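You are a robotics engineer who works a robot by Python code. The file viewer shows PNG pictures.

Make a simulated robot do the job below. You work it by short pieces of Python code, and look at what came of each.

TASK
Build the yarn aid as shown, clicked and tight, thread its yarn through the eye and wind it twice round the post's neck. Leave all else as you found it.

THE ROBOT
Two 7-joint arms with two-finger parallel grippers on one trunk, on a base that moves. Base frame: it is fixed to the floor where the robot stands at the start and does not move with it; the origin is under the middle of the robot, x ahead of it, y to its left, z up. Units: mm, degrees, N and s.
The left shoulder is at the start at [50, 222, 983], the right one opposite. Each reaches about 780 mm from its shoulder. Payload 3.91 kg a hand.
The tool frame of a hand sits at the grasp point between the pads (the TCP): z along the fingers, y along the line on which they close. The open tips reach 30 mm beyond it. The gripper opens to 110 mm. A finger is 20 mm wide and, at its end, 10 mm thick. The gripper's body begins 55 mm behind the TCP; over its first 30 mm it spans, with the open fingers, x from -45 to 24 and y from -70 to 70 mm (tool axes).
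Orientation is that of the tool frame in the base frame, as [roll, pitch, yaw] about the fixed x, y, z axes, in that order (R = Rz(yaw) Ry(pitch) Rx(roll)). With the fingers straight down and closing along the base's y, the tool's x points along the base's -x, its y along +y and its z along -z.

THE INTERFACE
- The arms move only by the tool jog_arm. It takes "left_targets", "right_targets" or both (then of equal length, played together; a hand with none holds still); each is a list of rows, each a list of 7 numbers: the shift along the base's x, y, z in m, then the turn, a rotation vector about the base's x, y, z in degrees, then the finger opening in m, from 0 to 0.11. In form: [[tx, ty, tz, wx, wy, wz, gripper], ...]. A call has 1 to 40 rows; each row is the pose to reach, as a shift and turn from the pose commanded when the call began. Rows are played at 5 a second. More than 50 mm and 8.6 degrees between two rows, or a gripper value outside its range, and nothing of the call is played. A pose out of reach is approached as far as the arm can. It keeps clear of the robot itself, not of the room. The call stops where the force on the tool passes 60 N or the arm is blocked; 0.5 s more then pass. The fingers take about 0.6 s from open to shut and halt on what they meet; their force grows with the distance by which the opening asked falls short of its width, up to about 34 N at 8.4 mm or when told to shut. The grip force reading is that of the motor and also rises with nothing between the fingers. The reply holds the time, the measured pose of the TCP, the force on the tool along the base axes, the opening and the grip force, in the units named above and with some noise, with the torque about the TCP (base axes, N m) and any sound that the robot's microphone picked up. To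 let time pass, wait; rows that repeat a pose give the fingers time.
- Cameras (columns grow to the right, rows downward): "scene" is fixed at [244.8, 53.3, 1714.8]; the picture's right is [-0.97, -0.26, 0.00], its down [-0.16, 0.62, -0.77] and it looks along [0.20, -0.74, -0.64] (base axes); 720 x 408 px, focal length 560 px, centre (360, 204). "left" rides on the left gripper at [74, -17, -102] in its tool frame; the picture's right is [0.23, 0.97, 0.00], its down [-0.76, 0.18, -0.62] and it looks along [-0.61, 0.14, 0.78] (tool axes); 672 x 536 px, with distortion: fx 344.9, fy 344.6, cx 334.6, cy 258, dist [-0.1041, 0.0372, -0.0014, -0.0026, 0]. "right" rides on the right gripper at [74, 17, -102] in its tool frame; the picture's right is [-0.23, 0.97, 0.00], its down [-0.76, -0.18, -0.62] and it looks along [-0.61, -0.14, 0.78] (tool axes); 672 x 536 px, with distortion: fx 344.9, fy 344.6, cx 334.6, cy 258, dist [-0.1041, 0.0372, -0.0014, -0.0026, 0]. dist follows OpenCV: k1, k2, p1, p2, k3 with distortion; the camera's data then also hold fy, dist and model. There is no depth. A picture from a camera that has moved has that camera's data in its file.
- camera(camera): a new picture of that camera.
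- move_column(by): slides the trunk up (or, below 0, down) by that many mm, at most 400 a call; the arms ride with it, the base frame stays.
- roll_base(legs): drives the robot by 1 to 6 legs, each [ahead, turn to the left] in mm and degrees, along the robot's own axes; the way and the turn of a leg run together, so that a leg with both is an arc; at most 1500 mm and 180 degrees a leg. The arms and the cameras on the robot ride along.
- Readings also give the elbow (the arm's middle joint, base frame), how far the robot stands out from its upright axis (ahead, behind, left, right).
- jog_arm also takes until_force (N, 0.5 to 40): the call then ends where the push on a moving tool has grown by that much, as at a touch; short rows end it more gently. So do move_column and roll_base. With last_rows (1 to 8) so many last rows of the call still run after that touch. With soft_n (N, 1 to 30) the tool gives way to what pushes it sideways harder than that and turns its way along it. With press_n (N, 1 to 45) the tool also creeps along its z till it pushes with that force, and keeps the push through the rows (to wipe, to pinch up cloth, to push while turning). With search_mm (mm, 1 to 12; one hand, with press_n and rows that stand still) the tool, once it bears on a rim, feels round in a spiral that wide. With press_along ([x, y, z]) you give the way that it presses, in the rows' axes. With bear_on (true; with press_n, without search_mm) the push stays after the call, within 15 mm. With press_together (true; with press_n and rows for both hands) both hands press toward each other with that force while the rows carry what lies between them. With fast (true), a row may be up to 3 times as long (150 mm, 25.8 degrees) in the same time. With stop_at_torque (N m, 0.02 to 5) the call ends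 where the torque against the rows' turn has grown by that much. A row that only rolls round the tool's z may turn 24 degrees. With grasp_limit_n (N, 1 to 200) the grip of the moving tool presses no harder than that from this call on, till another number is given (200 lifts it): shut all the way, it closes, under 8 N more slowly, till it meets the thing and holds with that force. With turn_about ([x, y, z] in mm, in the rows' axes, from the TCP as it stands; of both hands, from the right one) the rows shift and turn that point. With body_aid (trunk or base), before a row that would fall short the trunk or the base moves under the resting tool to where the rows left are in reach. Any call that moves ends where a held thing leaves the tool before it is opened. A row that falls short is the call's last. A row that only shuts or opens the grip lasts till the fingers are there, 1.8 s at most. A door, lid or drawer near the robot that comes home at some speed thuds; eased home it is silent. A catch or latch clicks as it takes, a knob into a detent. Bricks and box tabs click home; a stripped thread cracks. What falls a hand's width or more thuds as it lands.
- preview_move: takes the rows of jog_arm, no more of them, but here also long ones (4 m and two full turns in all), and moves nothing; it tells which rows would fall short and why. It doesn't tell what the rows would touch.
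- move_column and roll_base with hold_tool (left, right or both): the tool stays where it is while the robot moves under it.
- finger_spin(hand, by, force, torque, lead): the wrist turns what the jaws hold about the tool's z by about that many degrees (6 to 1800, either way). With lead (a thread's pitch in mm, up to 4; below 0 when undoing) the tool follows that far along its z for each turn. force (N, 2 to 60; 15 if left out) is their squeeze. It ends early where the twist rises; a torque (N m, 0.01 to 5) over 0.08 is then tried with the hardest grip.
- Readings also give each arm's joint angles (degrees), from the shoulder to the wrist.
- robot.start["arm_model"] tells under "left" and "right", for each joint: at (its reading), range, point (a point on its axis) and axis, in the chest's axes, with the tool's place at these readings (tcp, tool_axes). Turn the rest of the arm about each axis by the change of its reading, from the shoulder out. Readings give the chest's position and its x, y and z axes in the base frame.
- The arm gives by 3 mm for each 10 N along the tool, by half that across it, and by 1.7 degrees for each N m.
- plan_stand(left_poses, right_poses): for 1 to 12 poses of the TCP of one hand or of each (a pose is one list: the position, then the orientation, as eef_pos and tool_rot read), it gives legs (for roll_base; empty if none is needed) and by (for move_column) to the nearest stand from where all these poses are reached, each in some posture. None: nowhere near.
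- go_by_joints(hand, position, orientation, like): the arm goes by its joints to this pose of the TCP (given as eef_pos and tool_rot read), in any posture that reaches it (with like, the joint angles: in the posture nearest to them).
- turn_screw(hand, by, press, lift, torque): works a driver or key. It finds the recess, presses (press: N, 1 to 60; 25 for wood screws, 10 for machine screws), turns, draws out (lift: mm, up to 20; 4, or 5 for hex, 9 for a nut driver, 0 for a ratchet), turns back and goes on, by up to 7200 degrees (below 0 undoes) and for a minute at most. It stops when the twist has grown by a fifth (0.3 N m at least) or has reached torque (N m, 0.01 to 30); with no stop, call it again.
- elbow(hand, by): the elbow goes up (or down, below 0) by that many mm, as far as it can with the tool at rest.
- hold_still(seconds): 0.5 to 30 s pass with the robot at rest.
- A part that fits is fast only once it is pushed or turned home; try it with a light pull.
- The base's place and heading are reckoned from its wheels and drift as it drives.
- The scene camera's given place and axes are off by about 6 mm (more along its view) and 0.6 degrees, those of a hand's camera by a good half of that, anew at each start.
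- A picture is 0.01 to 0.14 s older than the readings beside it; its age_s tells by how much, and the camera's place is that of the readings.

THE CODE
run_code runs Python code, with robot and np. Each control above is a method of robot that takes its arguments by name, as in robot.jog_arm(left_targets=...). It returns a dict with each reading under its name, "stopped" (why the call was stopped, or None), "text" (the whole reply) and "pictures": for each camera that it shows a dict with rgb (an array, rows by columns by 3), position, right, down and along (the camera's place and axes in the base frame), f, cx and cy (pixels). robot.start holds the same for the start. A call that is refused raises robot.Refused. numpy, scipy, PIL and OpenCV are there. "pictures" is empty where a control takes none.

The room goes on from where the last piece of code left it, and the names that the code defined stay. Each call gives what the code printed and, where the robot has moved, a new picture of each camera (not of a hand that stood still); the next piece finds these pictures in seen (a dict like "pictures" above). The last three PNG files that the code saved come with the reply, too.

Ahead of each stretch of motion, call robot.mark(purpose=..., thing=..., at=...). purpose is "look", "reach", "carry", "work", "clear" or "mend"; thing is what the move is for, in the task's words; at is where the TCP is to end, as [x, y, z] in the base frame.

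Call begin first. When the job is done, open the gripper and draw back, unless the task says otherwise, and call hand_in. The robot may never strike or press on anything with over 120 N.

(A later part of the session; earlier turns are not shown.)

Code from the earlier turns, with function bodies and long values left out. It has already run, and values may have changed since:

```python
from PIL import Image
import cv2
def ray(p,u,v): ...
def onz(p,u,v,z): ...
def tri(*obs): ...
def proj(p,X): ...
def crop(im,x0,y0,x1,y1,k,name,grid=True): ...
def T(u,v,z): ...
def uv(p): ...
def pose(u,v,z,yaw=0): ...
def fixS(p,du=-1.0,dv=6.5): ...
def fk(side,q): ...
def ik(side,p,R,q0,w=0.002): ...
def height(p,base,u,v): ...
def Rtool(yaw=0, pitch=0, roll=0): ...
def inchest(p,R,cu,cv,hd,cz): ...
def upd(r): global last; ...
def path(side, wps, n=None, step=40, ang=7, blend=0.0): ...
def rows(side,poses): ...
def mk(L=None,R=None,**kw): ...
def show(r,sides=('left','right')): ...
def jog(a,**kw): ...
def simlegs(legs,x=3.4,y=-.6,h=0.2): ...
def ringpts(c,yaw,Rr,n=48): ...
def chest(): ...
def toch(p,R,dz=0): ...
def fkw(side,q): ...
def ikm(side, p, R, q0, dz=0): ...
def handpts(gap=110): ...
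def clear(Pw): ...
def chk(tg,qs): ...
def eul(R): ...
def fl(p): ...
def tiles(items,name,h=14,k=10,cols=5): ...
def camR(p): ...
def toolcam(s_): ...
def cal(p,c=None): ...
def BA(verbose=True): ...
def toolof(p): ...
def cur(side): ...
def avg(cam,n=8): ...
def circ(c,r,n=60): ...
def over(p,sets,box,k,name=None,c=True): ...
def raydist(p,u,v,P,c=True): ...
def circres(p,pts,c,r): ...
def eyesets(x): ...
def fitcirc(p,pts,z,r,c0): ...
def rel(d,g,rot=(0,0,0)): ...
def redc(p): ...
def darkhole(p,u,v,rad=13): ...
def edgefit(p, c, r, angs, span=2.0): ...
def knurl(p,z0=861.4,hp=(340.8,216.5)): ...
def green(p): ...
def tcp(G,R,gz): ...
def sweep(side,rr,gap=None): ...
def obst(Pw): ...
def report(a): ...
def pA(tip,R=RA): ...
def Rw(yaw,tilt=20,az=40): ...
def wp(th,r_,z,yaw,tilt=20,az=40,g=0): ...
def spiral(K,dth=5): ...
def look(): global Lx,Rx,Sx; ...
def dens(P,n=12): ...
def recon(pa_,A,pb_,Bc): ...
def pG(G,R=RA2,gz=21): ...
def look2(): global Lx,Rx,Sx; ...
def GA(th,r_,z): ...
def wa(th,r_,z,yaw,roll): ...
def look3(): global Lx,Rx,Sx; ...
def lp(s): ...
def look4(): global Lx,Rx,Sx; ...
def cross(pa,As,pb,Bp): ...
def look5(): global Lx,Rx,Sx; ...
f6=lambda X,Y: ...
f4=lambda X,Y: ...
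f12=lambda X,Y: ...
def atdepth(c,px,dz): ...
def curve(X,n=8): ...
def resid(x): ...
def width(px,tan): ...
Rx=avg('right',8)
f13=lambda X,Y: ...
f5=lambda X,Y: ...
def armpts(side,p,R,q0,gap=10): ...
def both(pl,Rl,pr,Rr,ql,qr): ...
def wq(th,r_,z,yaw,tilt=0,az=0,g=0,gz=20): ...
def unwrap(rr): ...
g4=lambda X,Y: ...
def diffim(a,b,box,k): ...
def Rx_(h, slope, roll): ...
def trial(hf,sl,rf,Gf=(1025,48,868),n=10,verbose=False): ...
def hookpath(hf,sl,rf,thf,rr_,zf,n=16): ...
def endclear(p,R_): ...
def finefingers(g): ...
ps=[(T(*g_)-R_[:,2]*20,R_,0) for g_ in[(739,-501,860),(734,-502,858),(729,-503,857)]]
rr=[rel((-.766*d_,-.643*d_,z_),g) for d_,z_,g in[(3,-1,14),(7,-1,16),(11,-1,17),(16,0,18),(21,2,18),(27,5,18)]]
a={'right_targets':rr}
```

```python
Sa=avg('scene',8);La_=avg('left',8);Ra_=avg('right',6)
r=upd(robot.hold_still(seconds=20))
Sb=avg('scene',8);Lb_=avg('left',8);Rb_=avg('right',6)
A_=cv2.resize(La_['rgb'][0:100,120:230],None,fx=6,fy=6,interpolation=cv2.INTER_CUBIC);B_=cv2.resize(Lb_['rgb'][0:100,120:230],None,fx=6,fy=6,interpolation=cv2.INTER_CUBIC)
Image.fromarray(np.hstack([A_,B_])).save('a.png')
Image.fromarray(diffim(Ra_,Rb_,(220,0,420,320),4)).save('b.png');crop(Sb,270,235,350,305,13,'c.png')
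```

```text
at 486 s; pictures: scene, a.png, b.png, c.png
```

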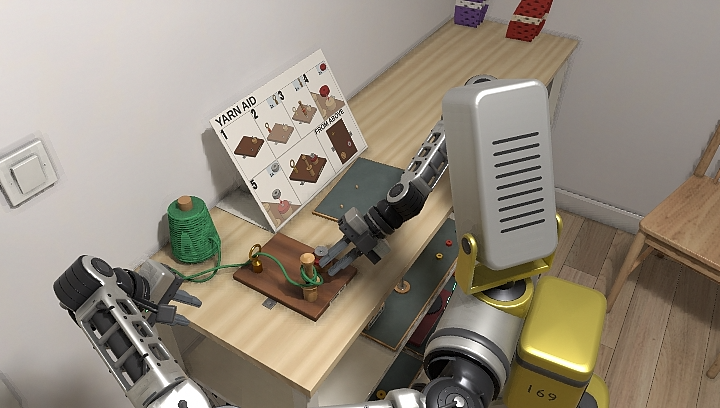

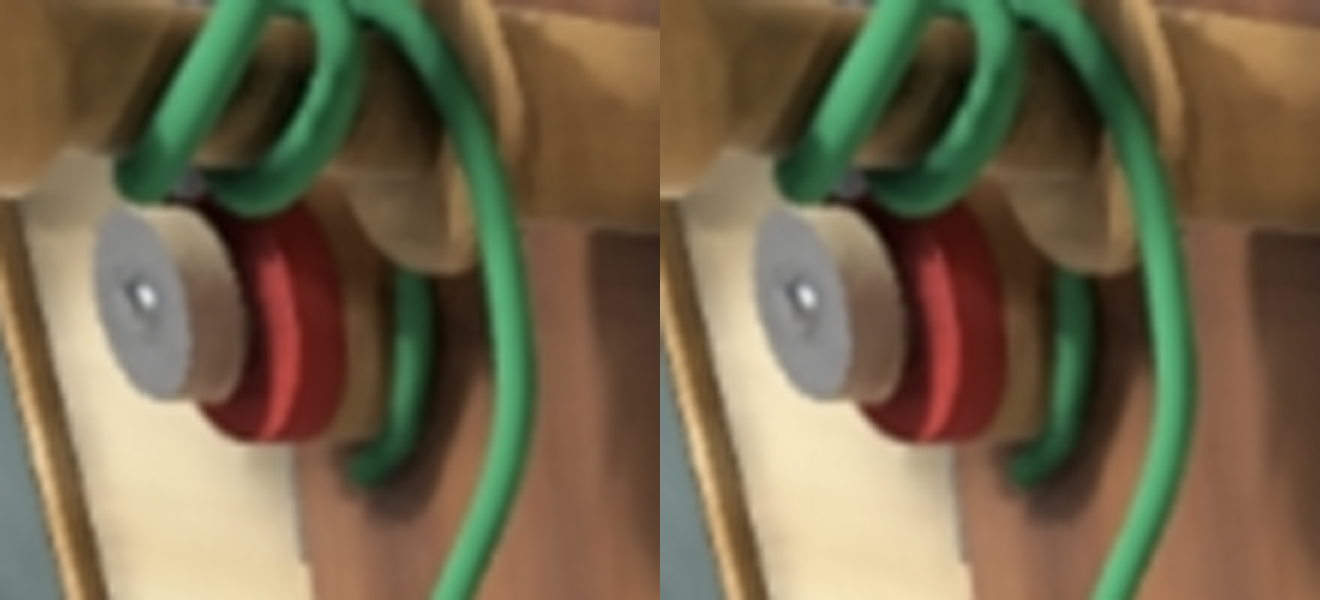

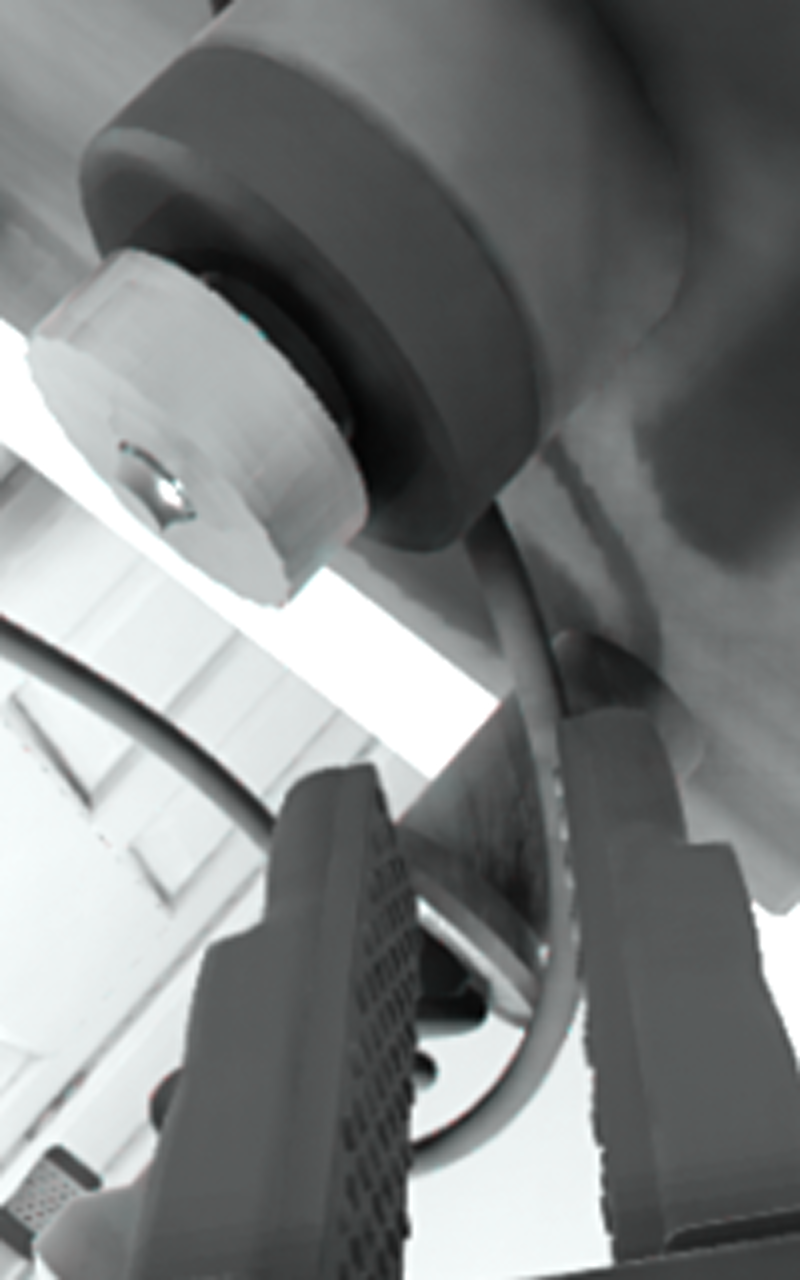

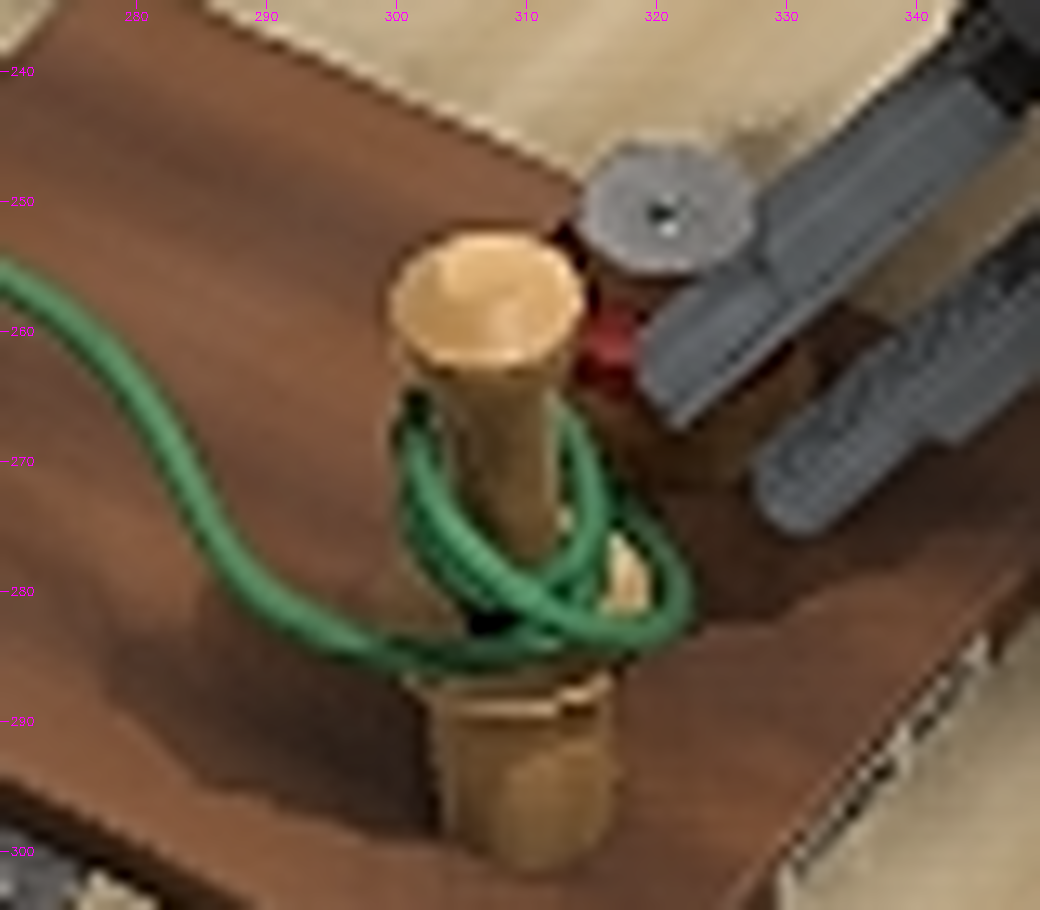

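```python
p0,R0=cur('right')
W=[(p0+T(-9,-11,12),Rx_(308,20,51),22),(T(672,-562,930),Rx_(285,16,42),40),(T(640,-585,975),Rx_(255,16,22),65),(T(625,-590,1000),Rx_(232,18,6),80)]
a=mk(R=W,step=18,ang=7,blend=0.8);print(len(a['right_targets']))
report(a)
print([obst(p+finefingers(g)@R_.T)['nut'] for p,R_,g in sweep('right',a['right_targets'])])
pv=robot.preview_move(right_targets=a['right_targets']);print(pv['text'])
if 'every row' in pv['text']:
    robot.mark(purpose='clear',thing='yarn',at=[float(x) for x in W[-1][0]])
    r=jog(a)
    look5()
```

```text
13
right {'post': 33, 'nut': 21, 'eye': 136, 'spool': 254, 'card': 205, 'z': 847}
hands [281, 286, 290, 297, 304, 312, 321, 331, 338, 342, 343, 342, 338]
[21, 27, 38, 51, 64, 76, 87, 99, 109, 117, 124, 131, 138]
right hand would fall short: row 2, 3, 4, 5, 6, 7, 8 (row 2: joint 4 at its end (1 is at the shoulder); short by 16.0 mm and 6.0 degrees; another posture of the arm reaches the last pose; with body_aid the robot looks for a place from which the rows are in reach)
at 486 s; pictures: scene
```

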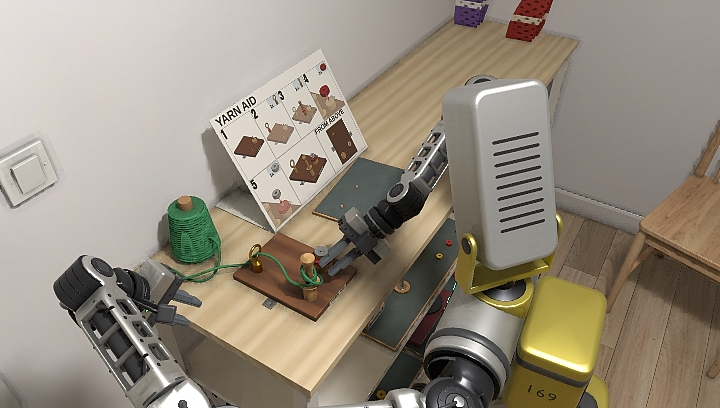

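```python
W=[(p0+T(-6,-8,11),Rx_(305,19,47),22),(T(685,-552,925),Rx_(283,13,32),40),(T(672,-575,972),Rx_(260,10,15),62),(T(665,-595,1005),Rx_(243,10,0),80)]
a=mk(R=W,step=18,ang=7,blend=0.8);print(len(a['right_targets']))
report(a)
print([obst(p+finefingers(g)@R_.T)['nut'] for p,R_,g in sweep('right',a['right_targets'])],[obst(p+handpts(g)@R_.T)['post'] for p,R_,g in sweep('right',a['right_targets'])])
pv=robot.preview_move(right_targets=a['right_targets']);print(pv['text'])
if 'every row' in pv['text']:
    robot.mark(purpose='clear',thing='yarn',at=[float(x) for x in W[-1][0]])
    r=jog(a)
    look5()
```

```text
11
right {'post': 32, 'nut': 19, 'eye': 133, 'spool': 251, 'card': 202, 'z': 847}
hands [280, 282, 281, 281, 286, 294, 303, 311, 321, 328, 330]
[18, 23, 31, 42, 54, 66, 79, 91, 102, 112, 122] [32, 39, 46, 53, 62, 71, 81, 93, 104, 112, 121]
right hand would fall short: row 4, 5, 6, 7, 8, 9, 10, 11 (row 4: joint 3, 7 at its end (1 is at the shoulder); short by 10.0 mm and 5.0 degrees; another posture of the arm reaches the last pose; with body_aid the robot looks for a place from which the rows are in reach)
at 486 s; pictures: scene
```

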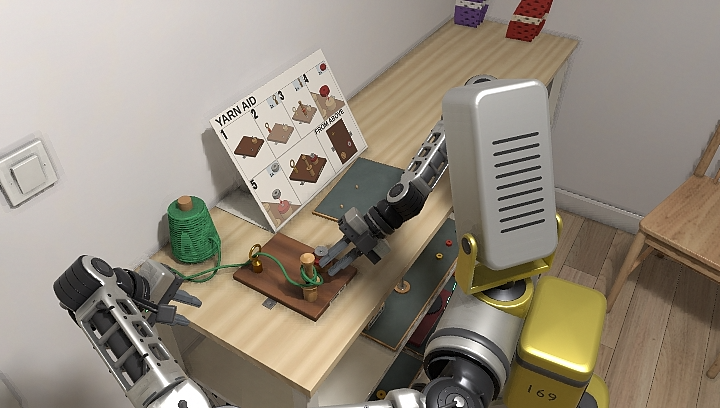

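```python
W=[(p0+T(-6,-8,11),Rx_(301,19,47),22),(T(684,-550,925),Rx_(268,13,33),40),(T(666,-565,972),Rx_(236,10,17),62),(T(655,-575,1005),Rx_(215,10,6),80)]
a=mk(R=W,step=18,ang=7.5,blend=0.8);print(len(a['right_targets']))
report(a)
print([obst(p+finefingers(g)@R_.T)['nut'] for p,R_,g in sweep('right',a['right_targets'])],[obst(p+handpts(g)@R_.T)['post'] for p,R_,g in sweep('right',a['right_targets'])])
pv=robot.preview_move(right_targets=a['right_targets']);print(pv['text'])
if 'every row' in pv['text']:
    robot.mark(purpose='clear',thing='yarn',at=[float(x) for x in W[-1][0]])
    r=jog(a)
    look5()
```

```text
13
right {'post': 30, 'nut': 17, 'eye': 132, 'spool': 250, 'card': 200, 'z': 845}
hands [280, 283, 283, 283, 284, 287, 290, 291, 289, 285, 284, 285, 285]
[17, 18, 24, 32, 41, 51, 63, 74, 84, 95, 107, 120, 132] [30, 39, 45, 51, 58, 64, 69, 74, 78, 82, 84, 87, 91]
every row is in reach
t 488.8 stopped: None
right uvz [ 653.49 -575.38 1005.2 ] rot [-174.4, 10.0, -162.1] F [-0.55 -0.59  0.5 ] tq [0.0, 0.01, 0.03] gap 79.8 gf 0.0 q [149.5, 35.4, -111.2, 117.1, -51.9, 82.5, -136.4] elb [ 541.1  -856.67 1195.8 ]
  > right joints allow a turn about the tool's z of: [320.0, -40.0]
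at 489 s; pictures: scene, right, a.png, b.png, c.png
```

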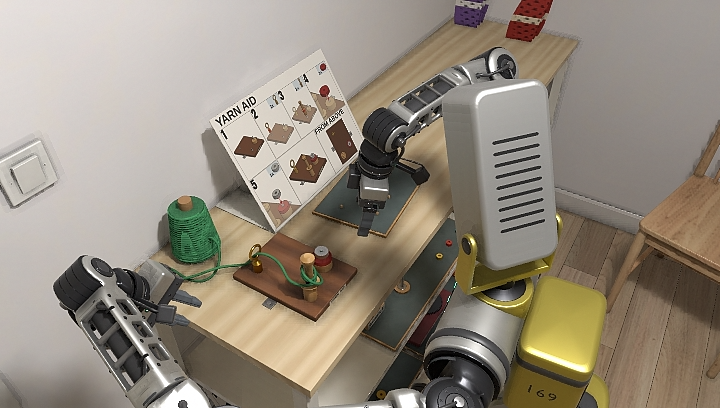

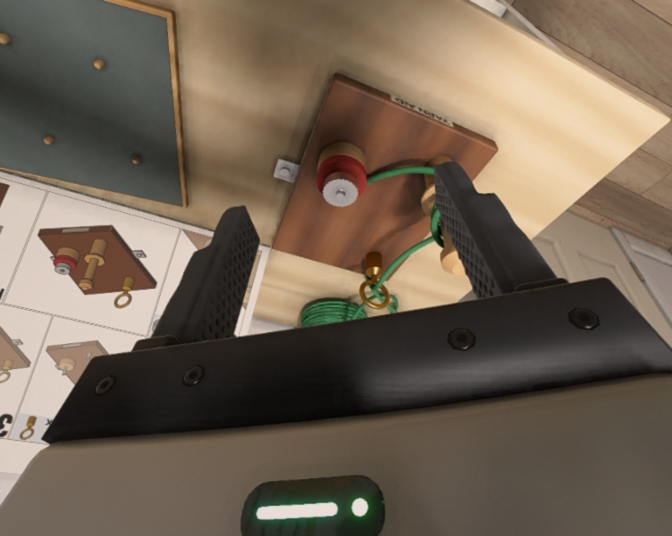

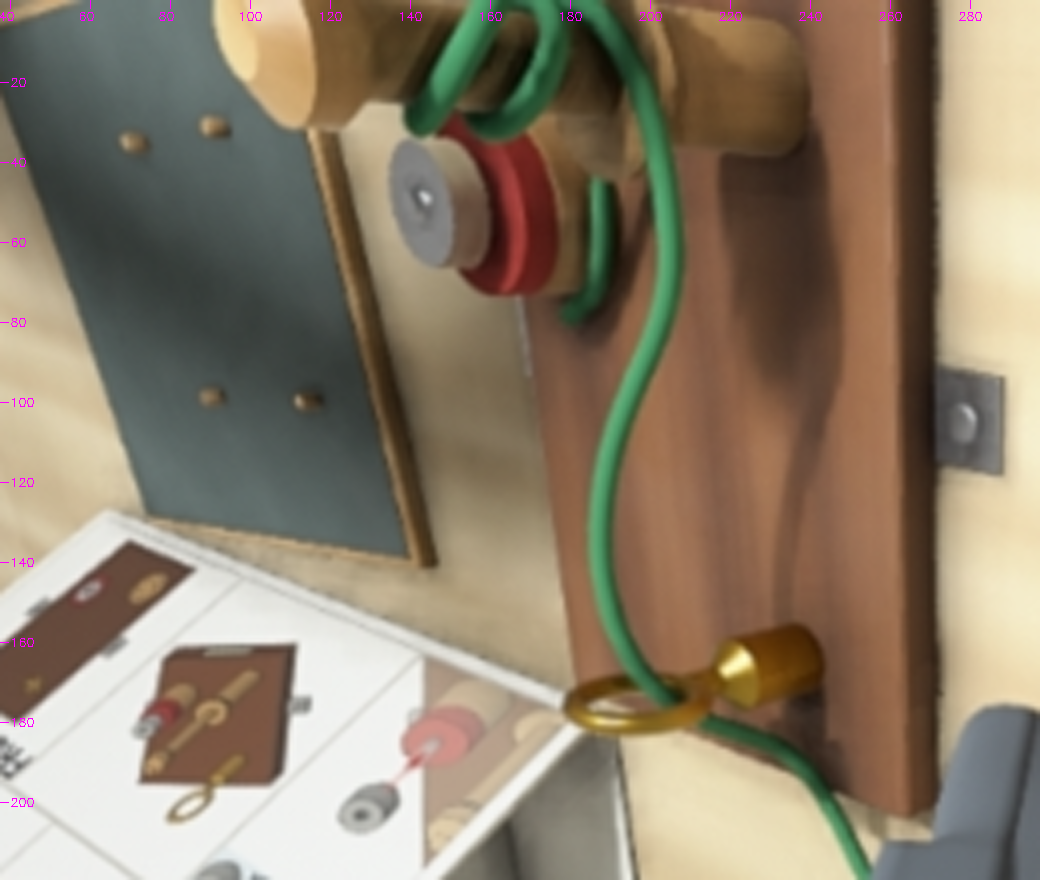

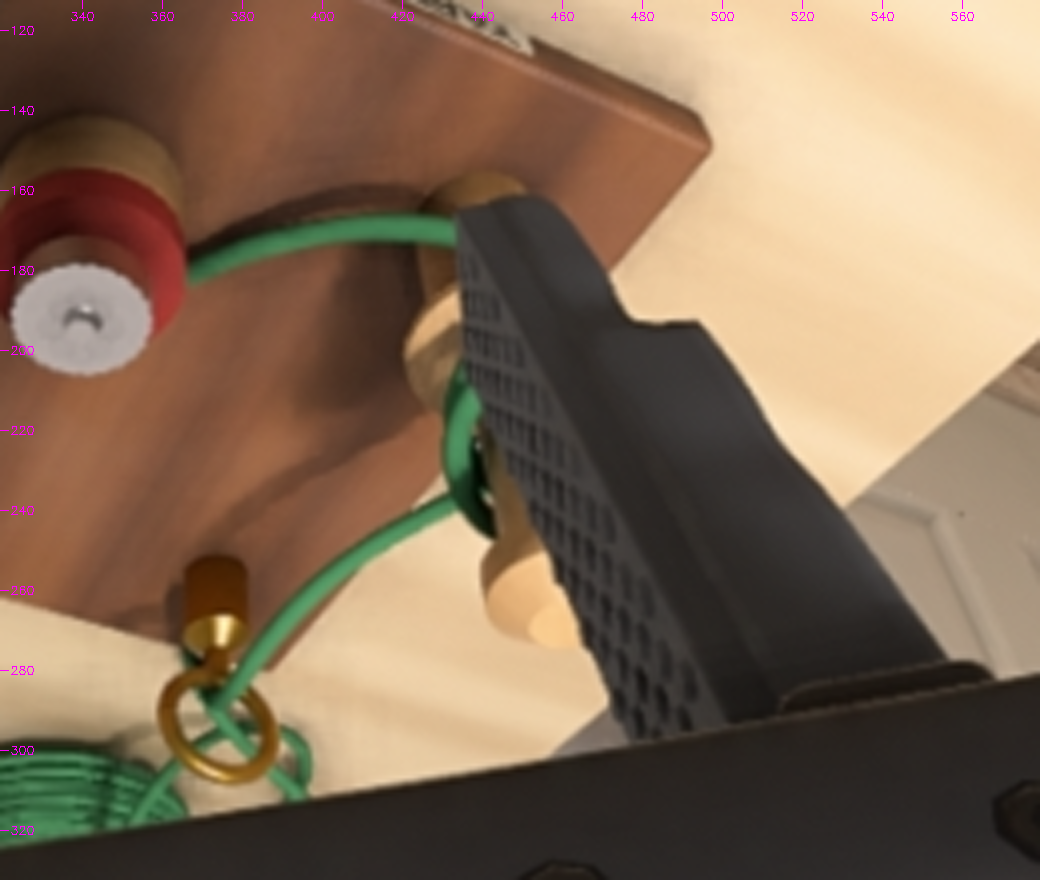

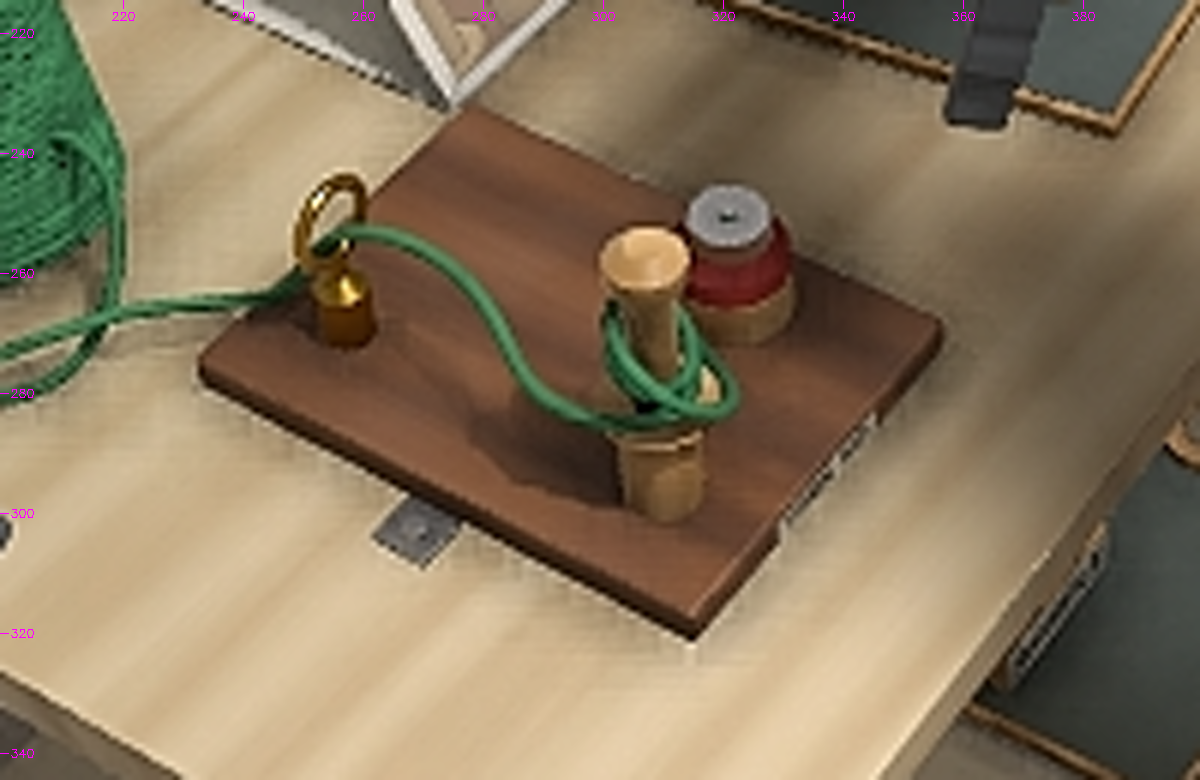

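```python
def pol(X): q=uv(X);return round(np.degrees(np.arctan2(q[1]+462.6,q[0]-715.3))%360),round(np.hypot(q[0]-715.3,q[1]+462.6)),round(q[2])
def cross2(pa,As,pb,Bp):
    ca,cb=cal(pa),cal(pb);Bd=dens(Bp)
    for s_ in As:
        o,dd=ray(ca,*s_);es=[];Xs=[]
        for b in Bd:
            X,e=tri((ca,*s_),(cb,*b));o2,d2=ray(cb,*b);n=np.cross(dd,d2);es.append((o2-o)@n/np.linalg.norm(n));Xs.append(X)
        es=np.array(es);idx=[i for i in range(1,len(es)) if es[i]*es[i-1]<=0] or [int(np.argmin(abs(es)))]
        print(s_,[(pol(Xs[i]),round(float(es[i]),1)) for i in idx])
Sx=avg('scene',12);Lx=avg('left',6);Rx=avg('right',6)
cross2(Rb_,[(327,289),(343,282),(354,266),(360,243),(360,215),(357,185),(351,158)],Sx,[(305,276),(309,280),(314,282.8),(318,283),(321,281.5),(321.8,279),(320,275.5),(317,272.5),(313,270)])
print()
cross2(Rx,[(432,238.5),(420,244),(408,253),(397,263),(387,275)],Sx,[(312,282.5),(306,285),(300,284.5),(294,282.5),(288,278),(284,271),(279,263),(272,256),(263,253)])
st=robot.start['pictures']['scene']
Image.fromarray(np.vstack([cv2.resize(st['rgb'][20:400,100:620],None,fx=2,fy=2),cv2.resize(Sx['rgb'][20:400,100:620],None,fx=2,fy=2)])).save('a.png')
crop(Sx,235,235,345,310,11,'b.png')
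```

```text
(327, 289) [((147, 24, 886), 0.2), ((204, 23, 887), -0.6)]
(343, 282) [((172, 25, 877), 0.0), ((202, 27, 878), -0.1)]
(354, 266) [((202, 26, 868), -1.1)]
(360, 243) [((222, 25, 858), -1.7)]
(360, 215) [((243, 23, 847), 0.0), ((248, 30, 849), -0.1)]
(357, 185) [((271, 23, 836), 0.1), ((267, 39, 841), -0.2)]
(351, 158) [((292, 29, 828), 0.5), ((278, 46, 835), -0.1)]

(432, 238.5) [((17, 47, 865), -0.5)]
(420, 244) [((7, 56, 865), -0.3)]
(408, 253) [((1, 69, 869), -0.6)]
(397, 263) [((357, 82, 873), -0.2)]
(387, 275) [((356, 99, 877), -0.0)]
at 489 s; pictures: a.png, b.png
```

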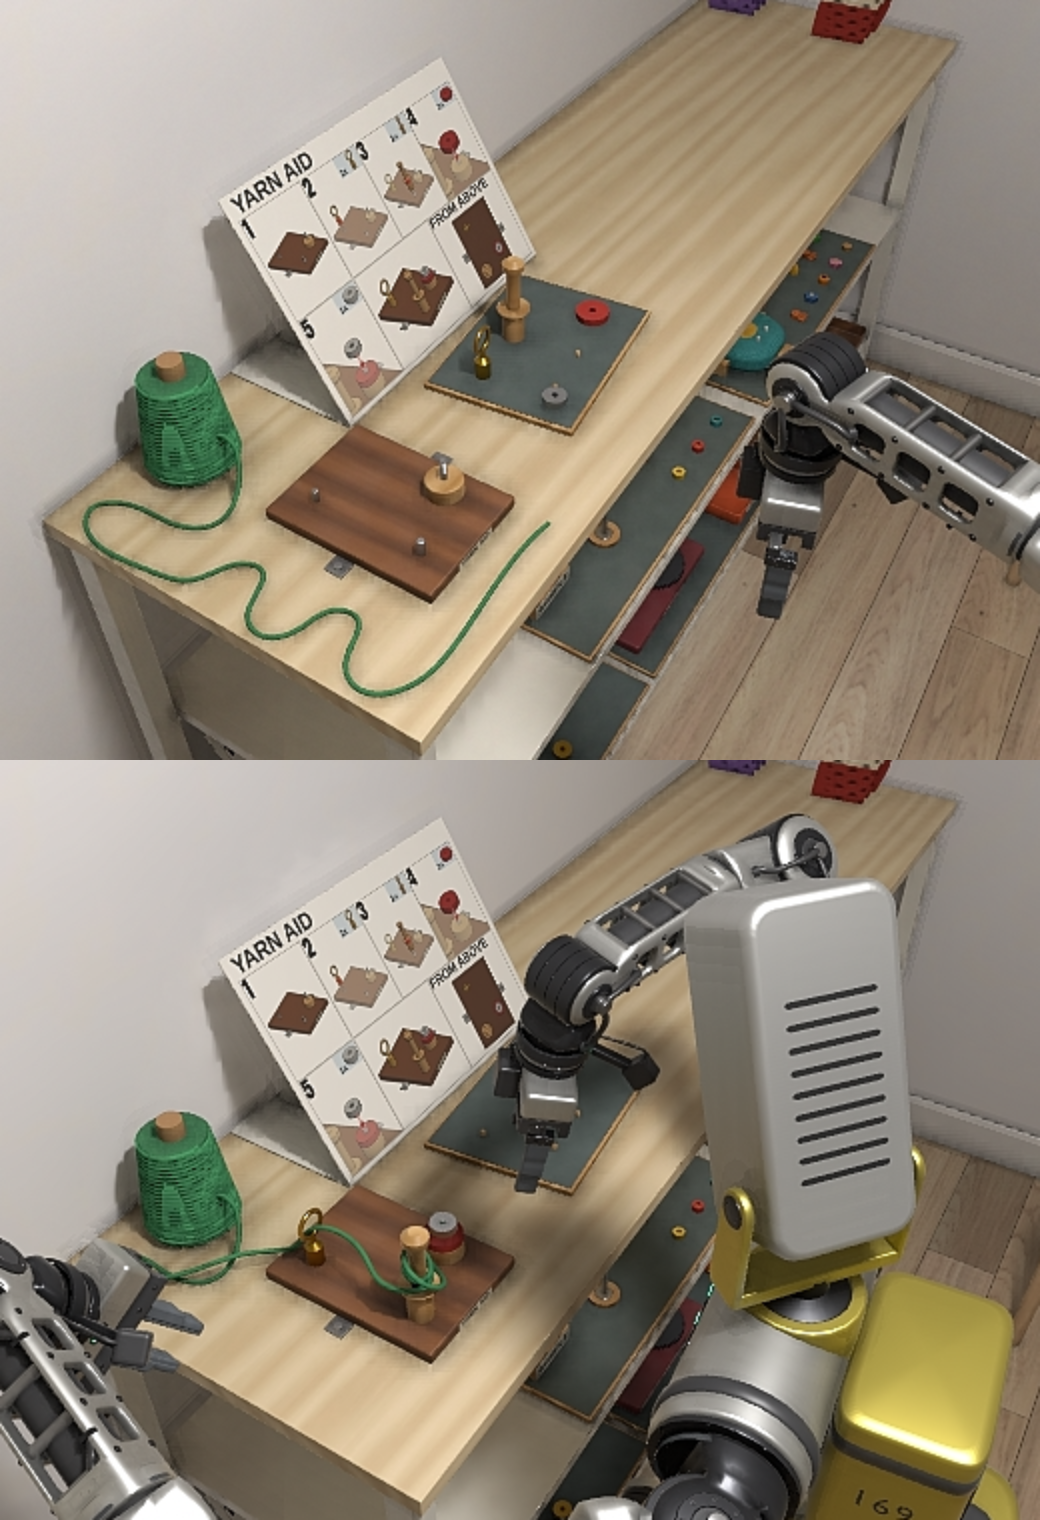

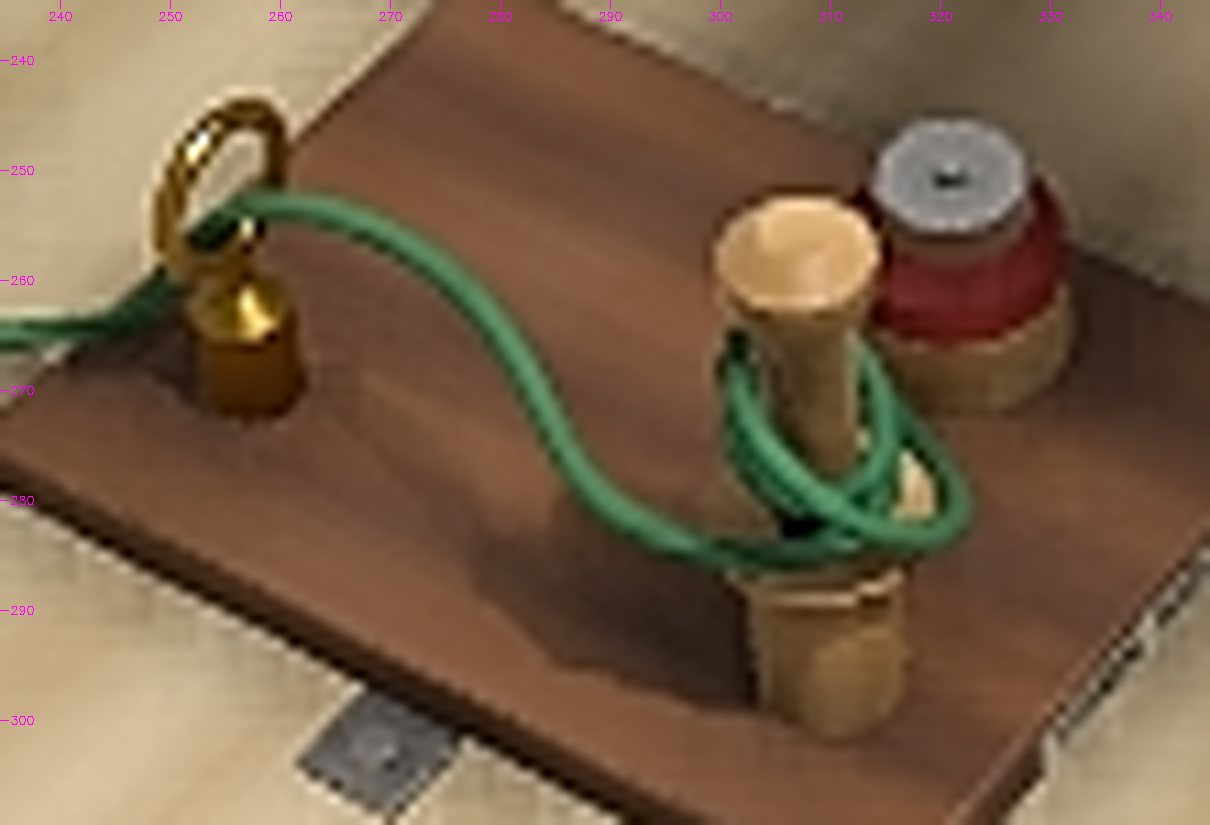

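```python
r=upd(robot.hold_still(seconds=20))
Sb=avg('scene',10);Lb_=avg('left',6);Rb2=avg('right',6)
Image.fromarray(diffim(Sx,Sb,(200,230,360,320),7)).save('a.png');Image.fromarray(diffim(Lx,Lb_,(90,0,300,220),4)).save('b.png');crop(Rb2,290,120,490,320,5,'c.png')
print(r['left_finger_gap'],r['right_finger_gap'])
```

```text
25.7 79.8
at 509 s; pictures: scene, a.png, b.png, c.png
```

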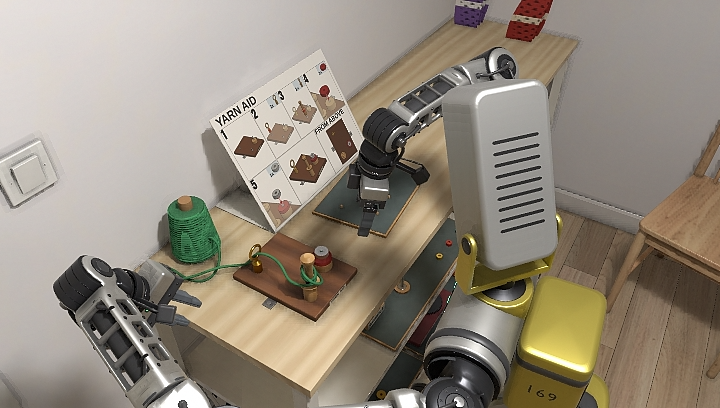

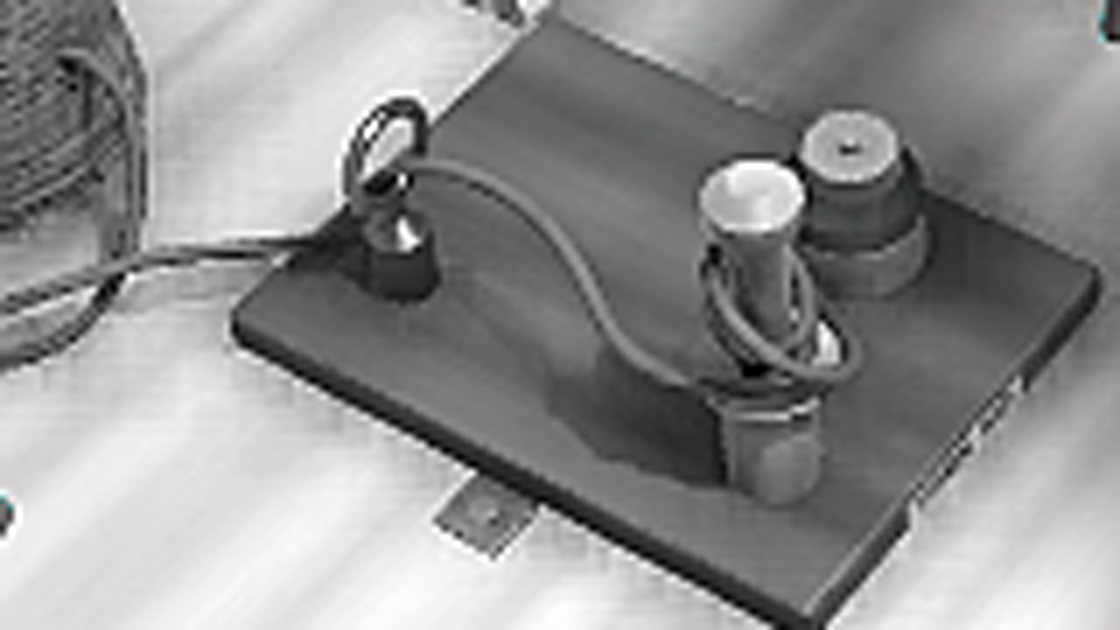

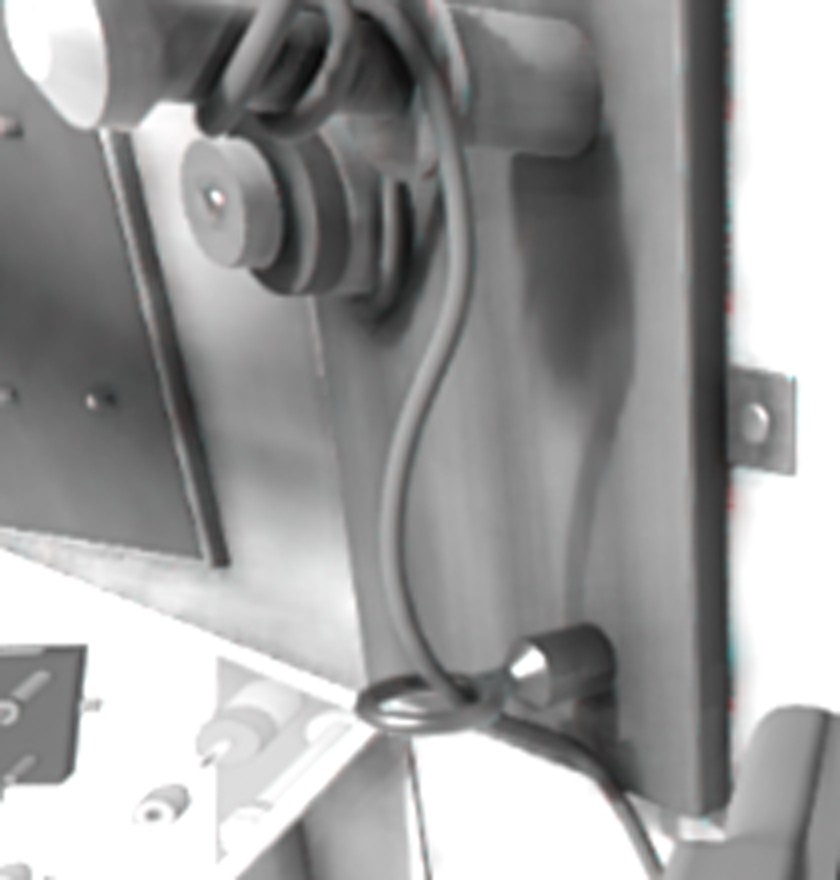

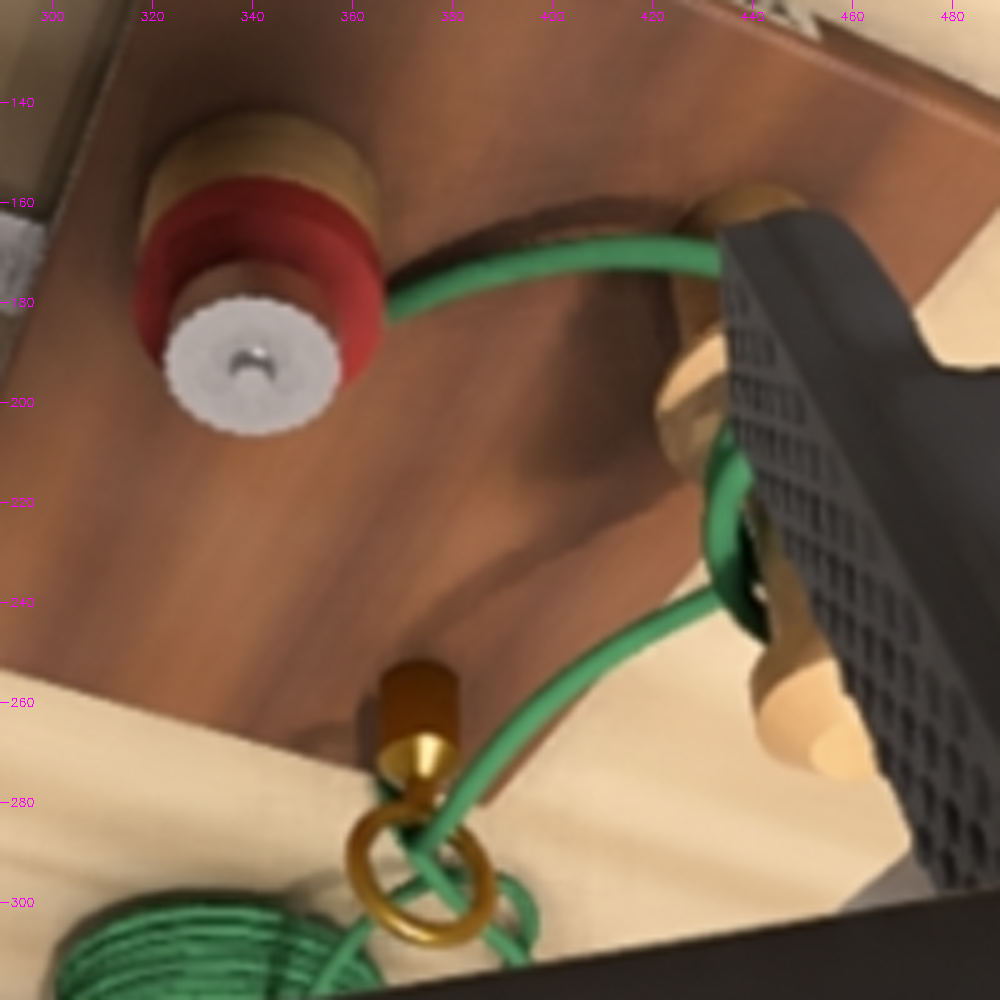

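Request:
hand_in()

```text
Handed in.
```

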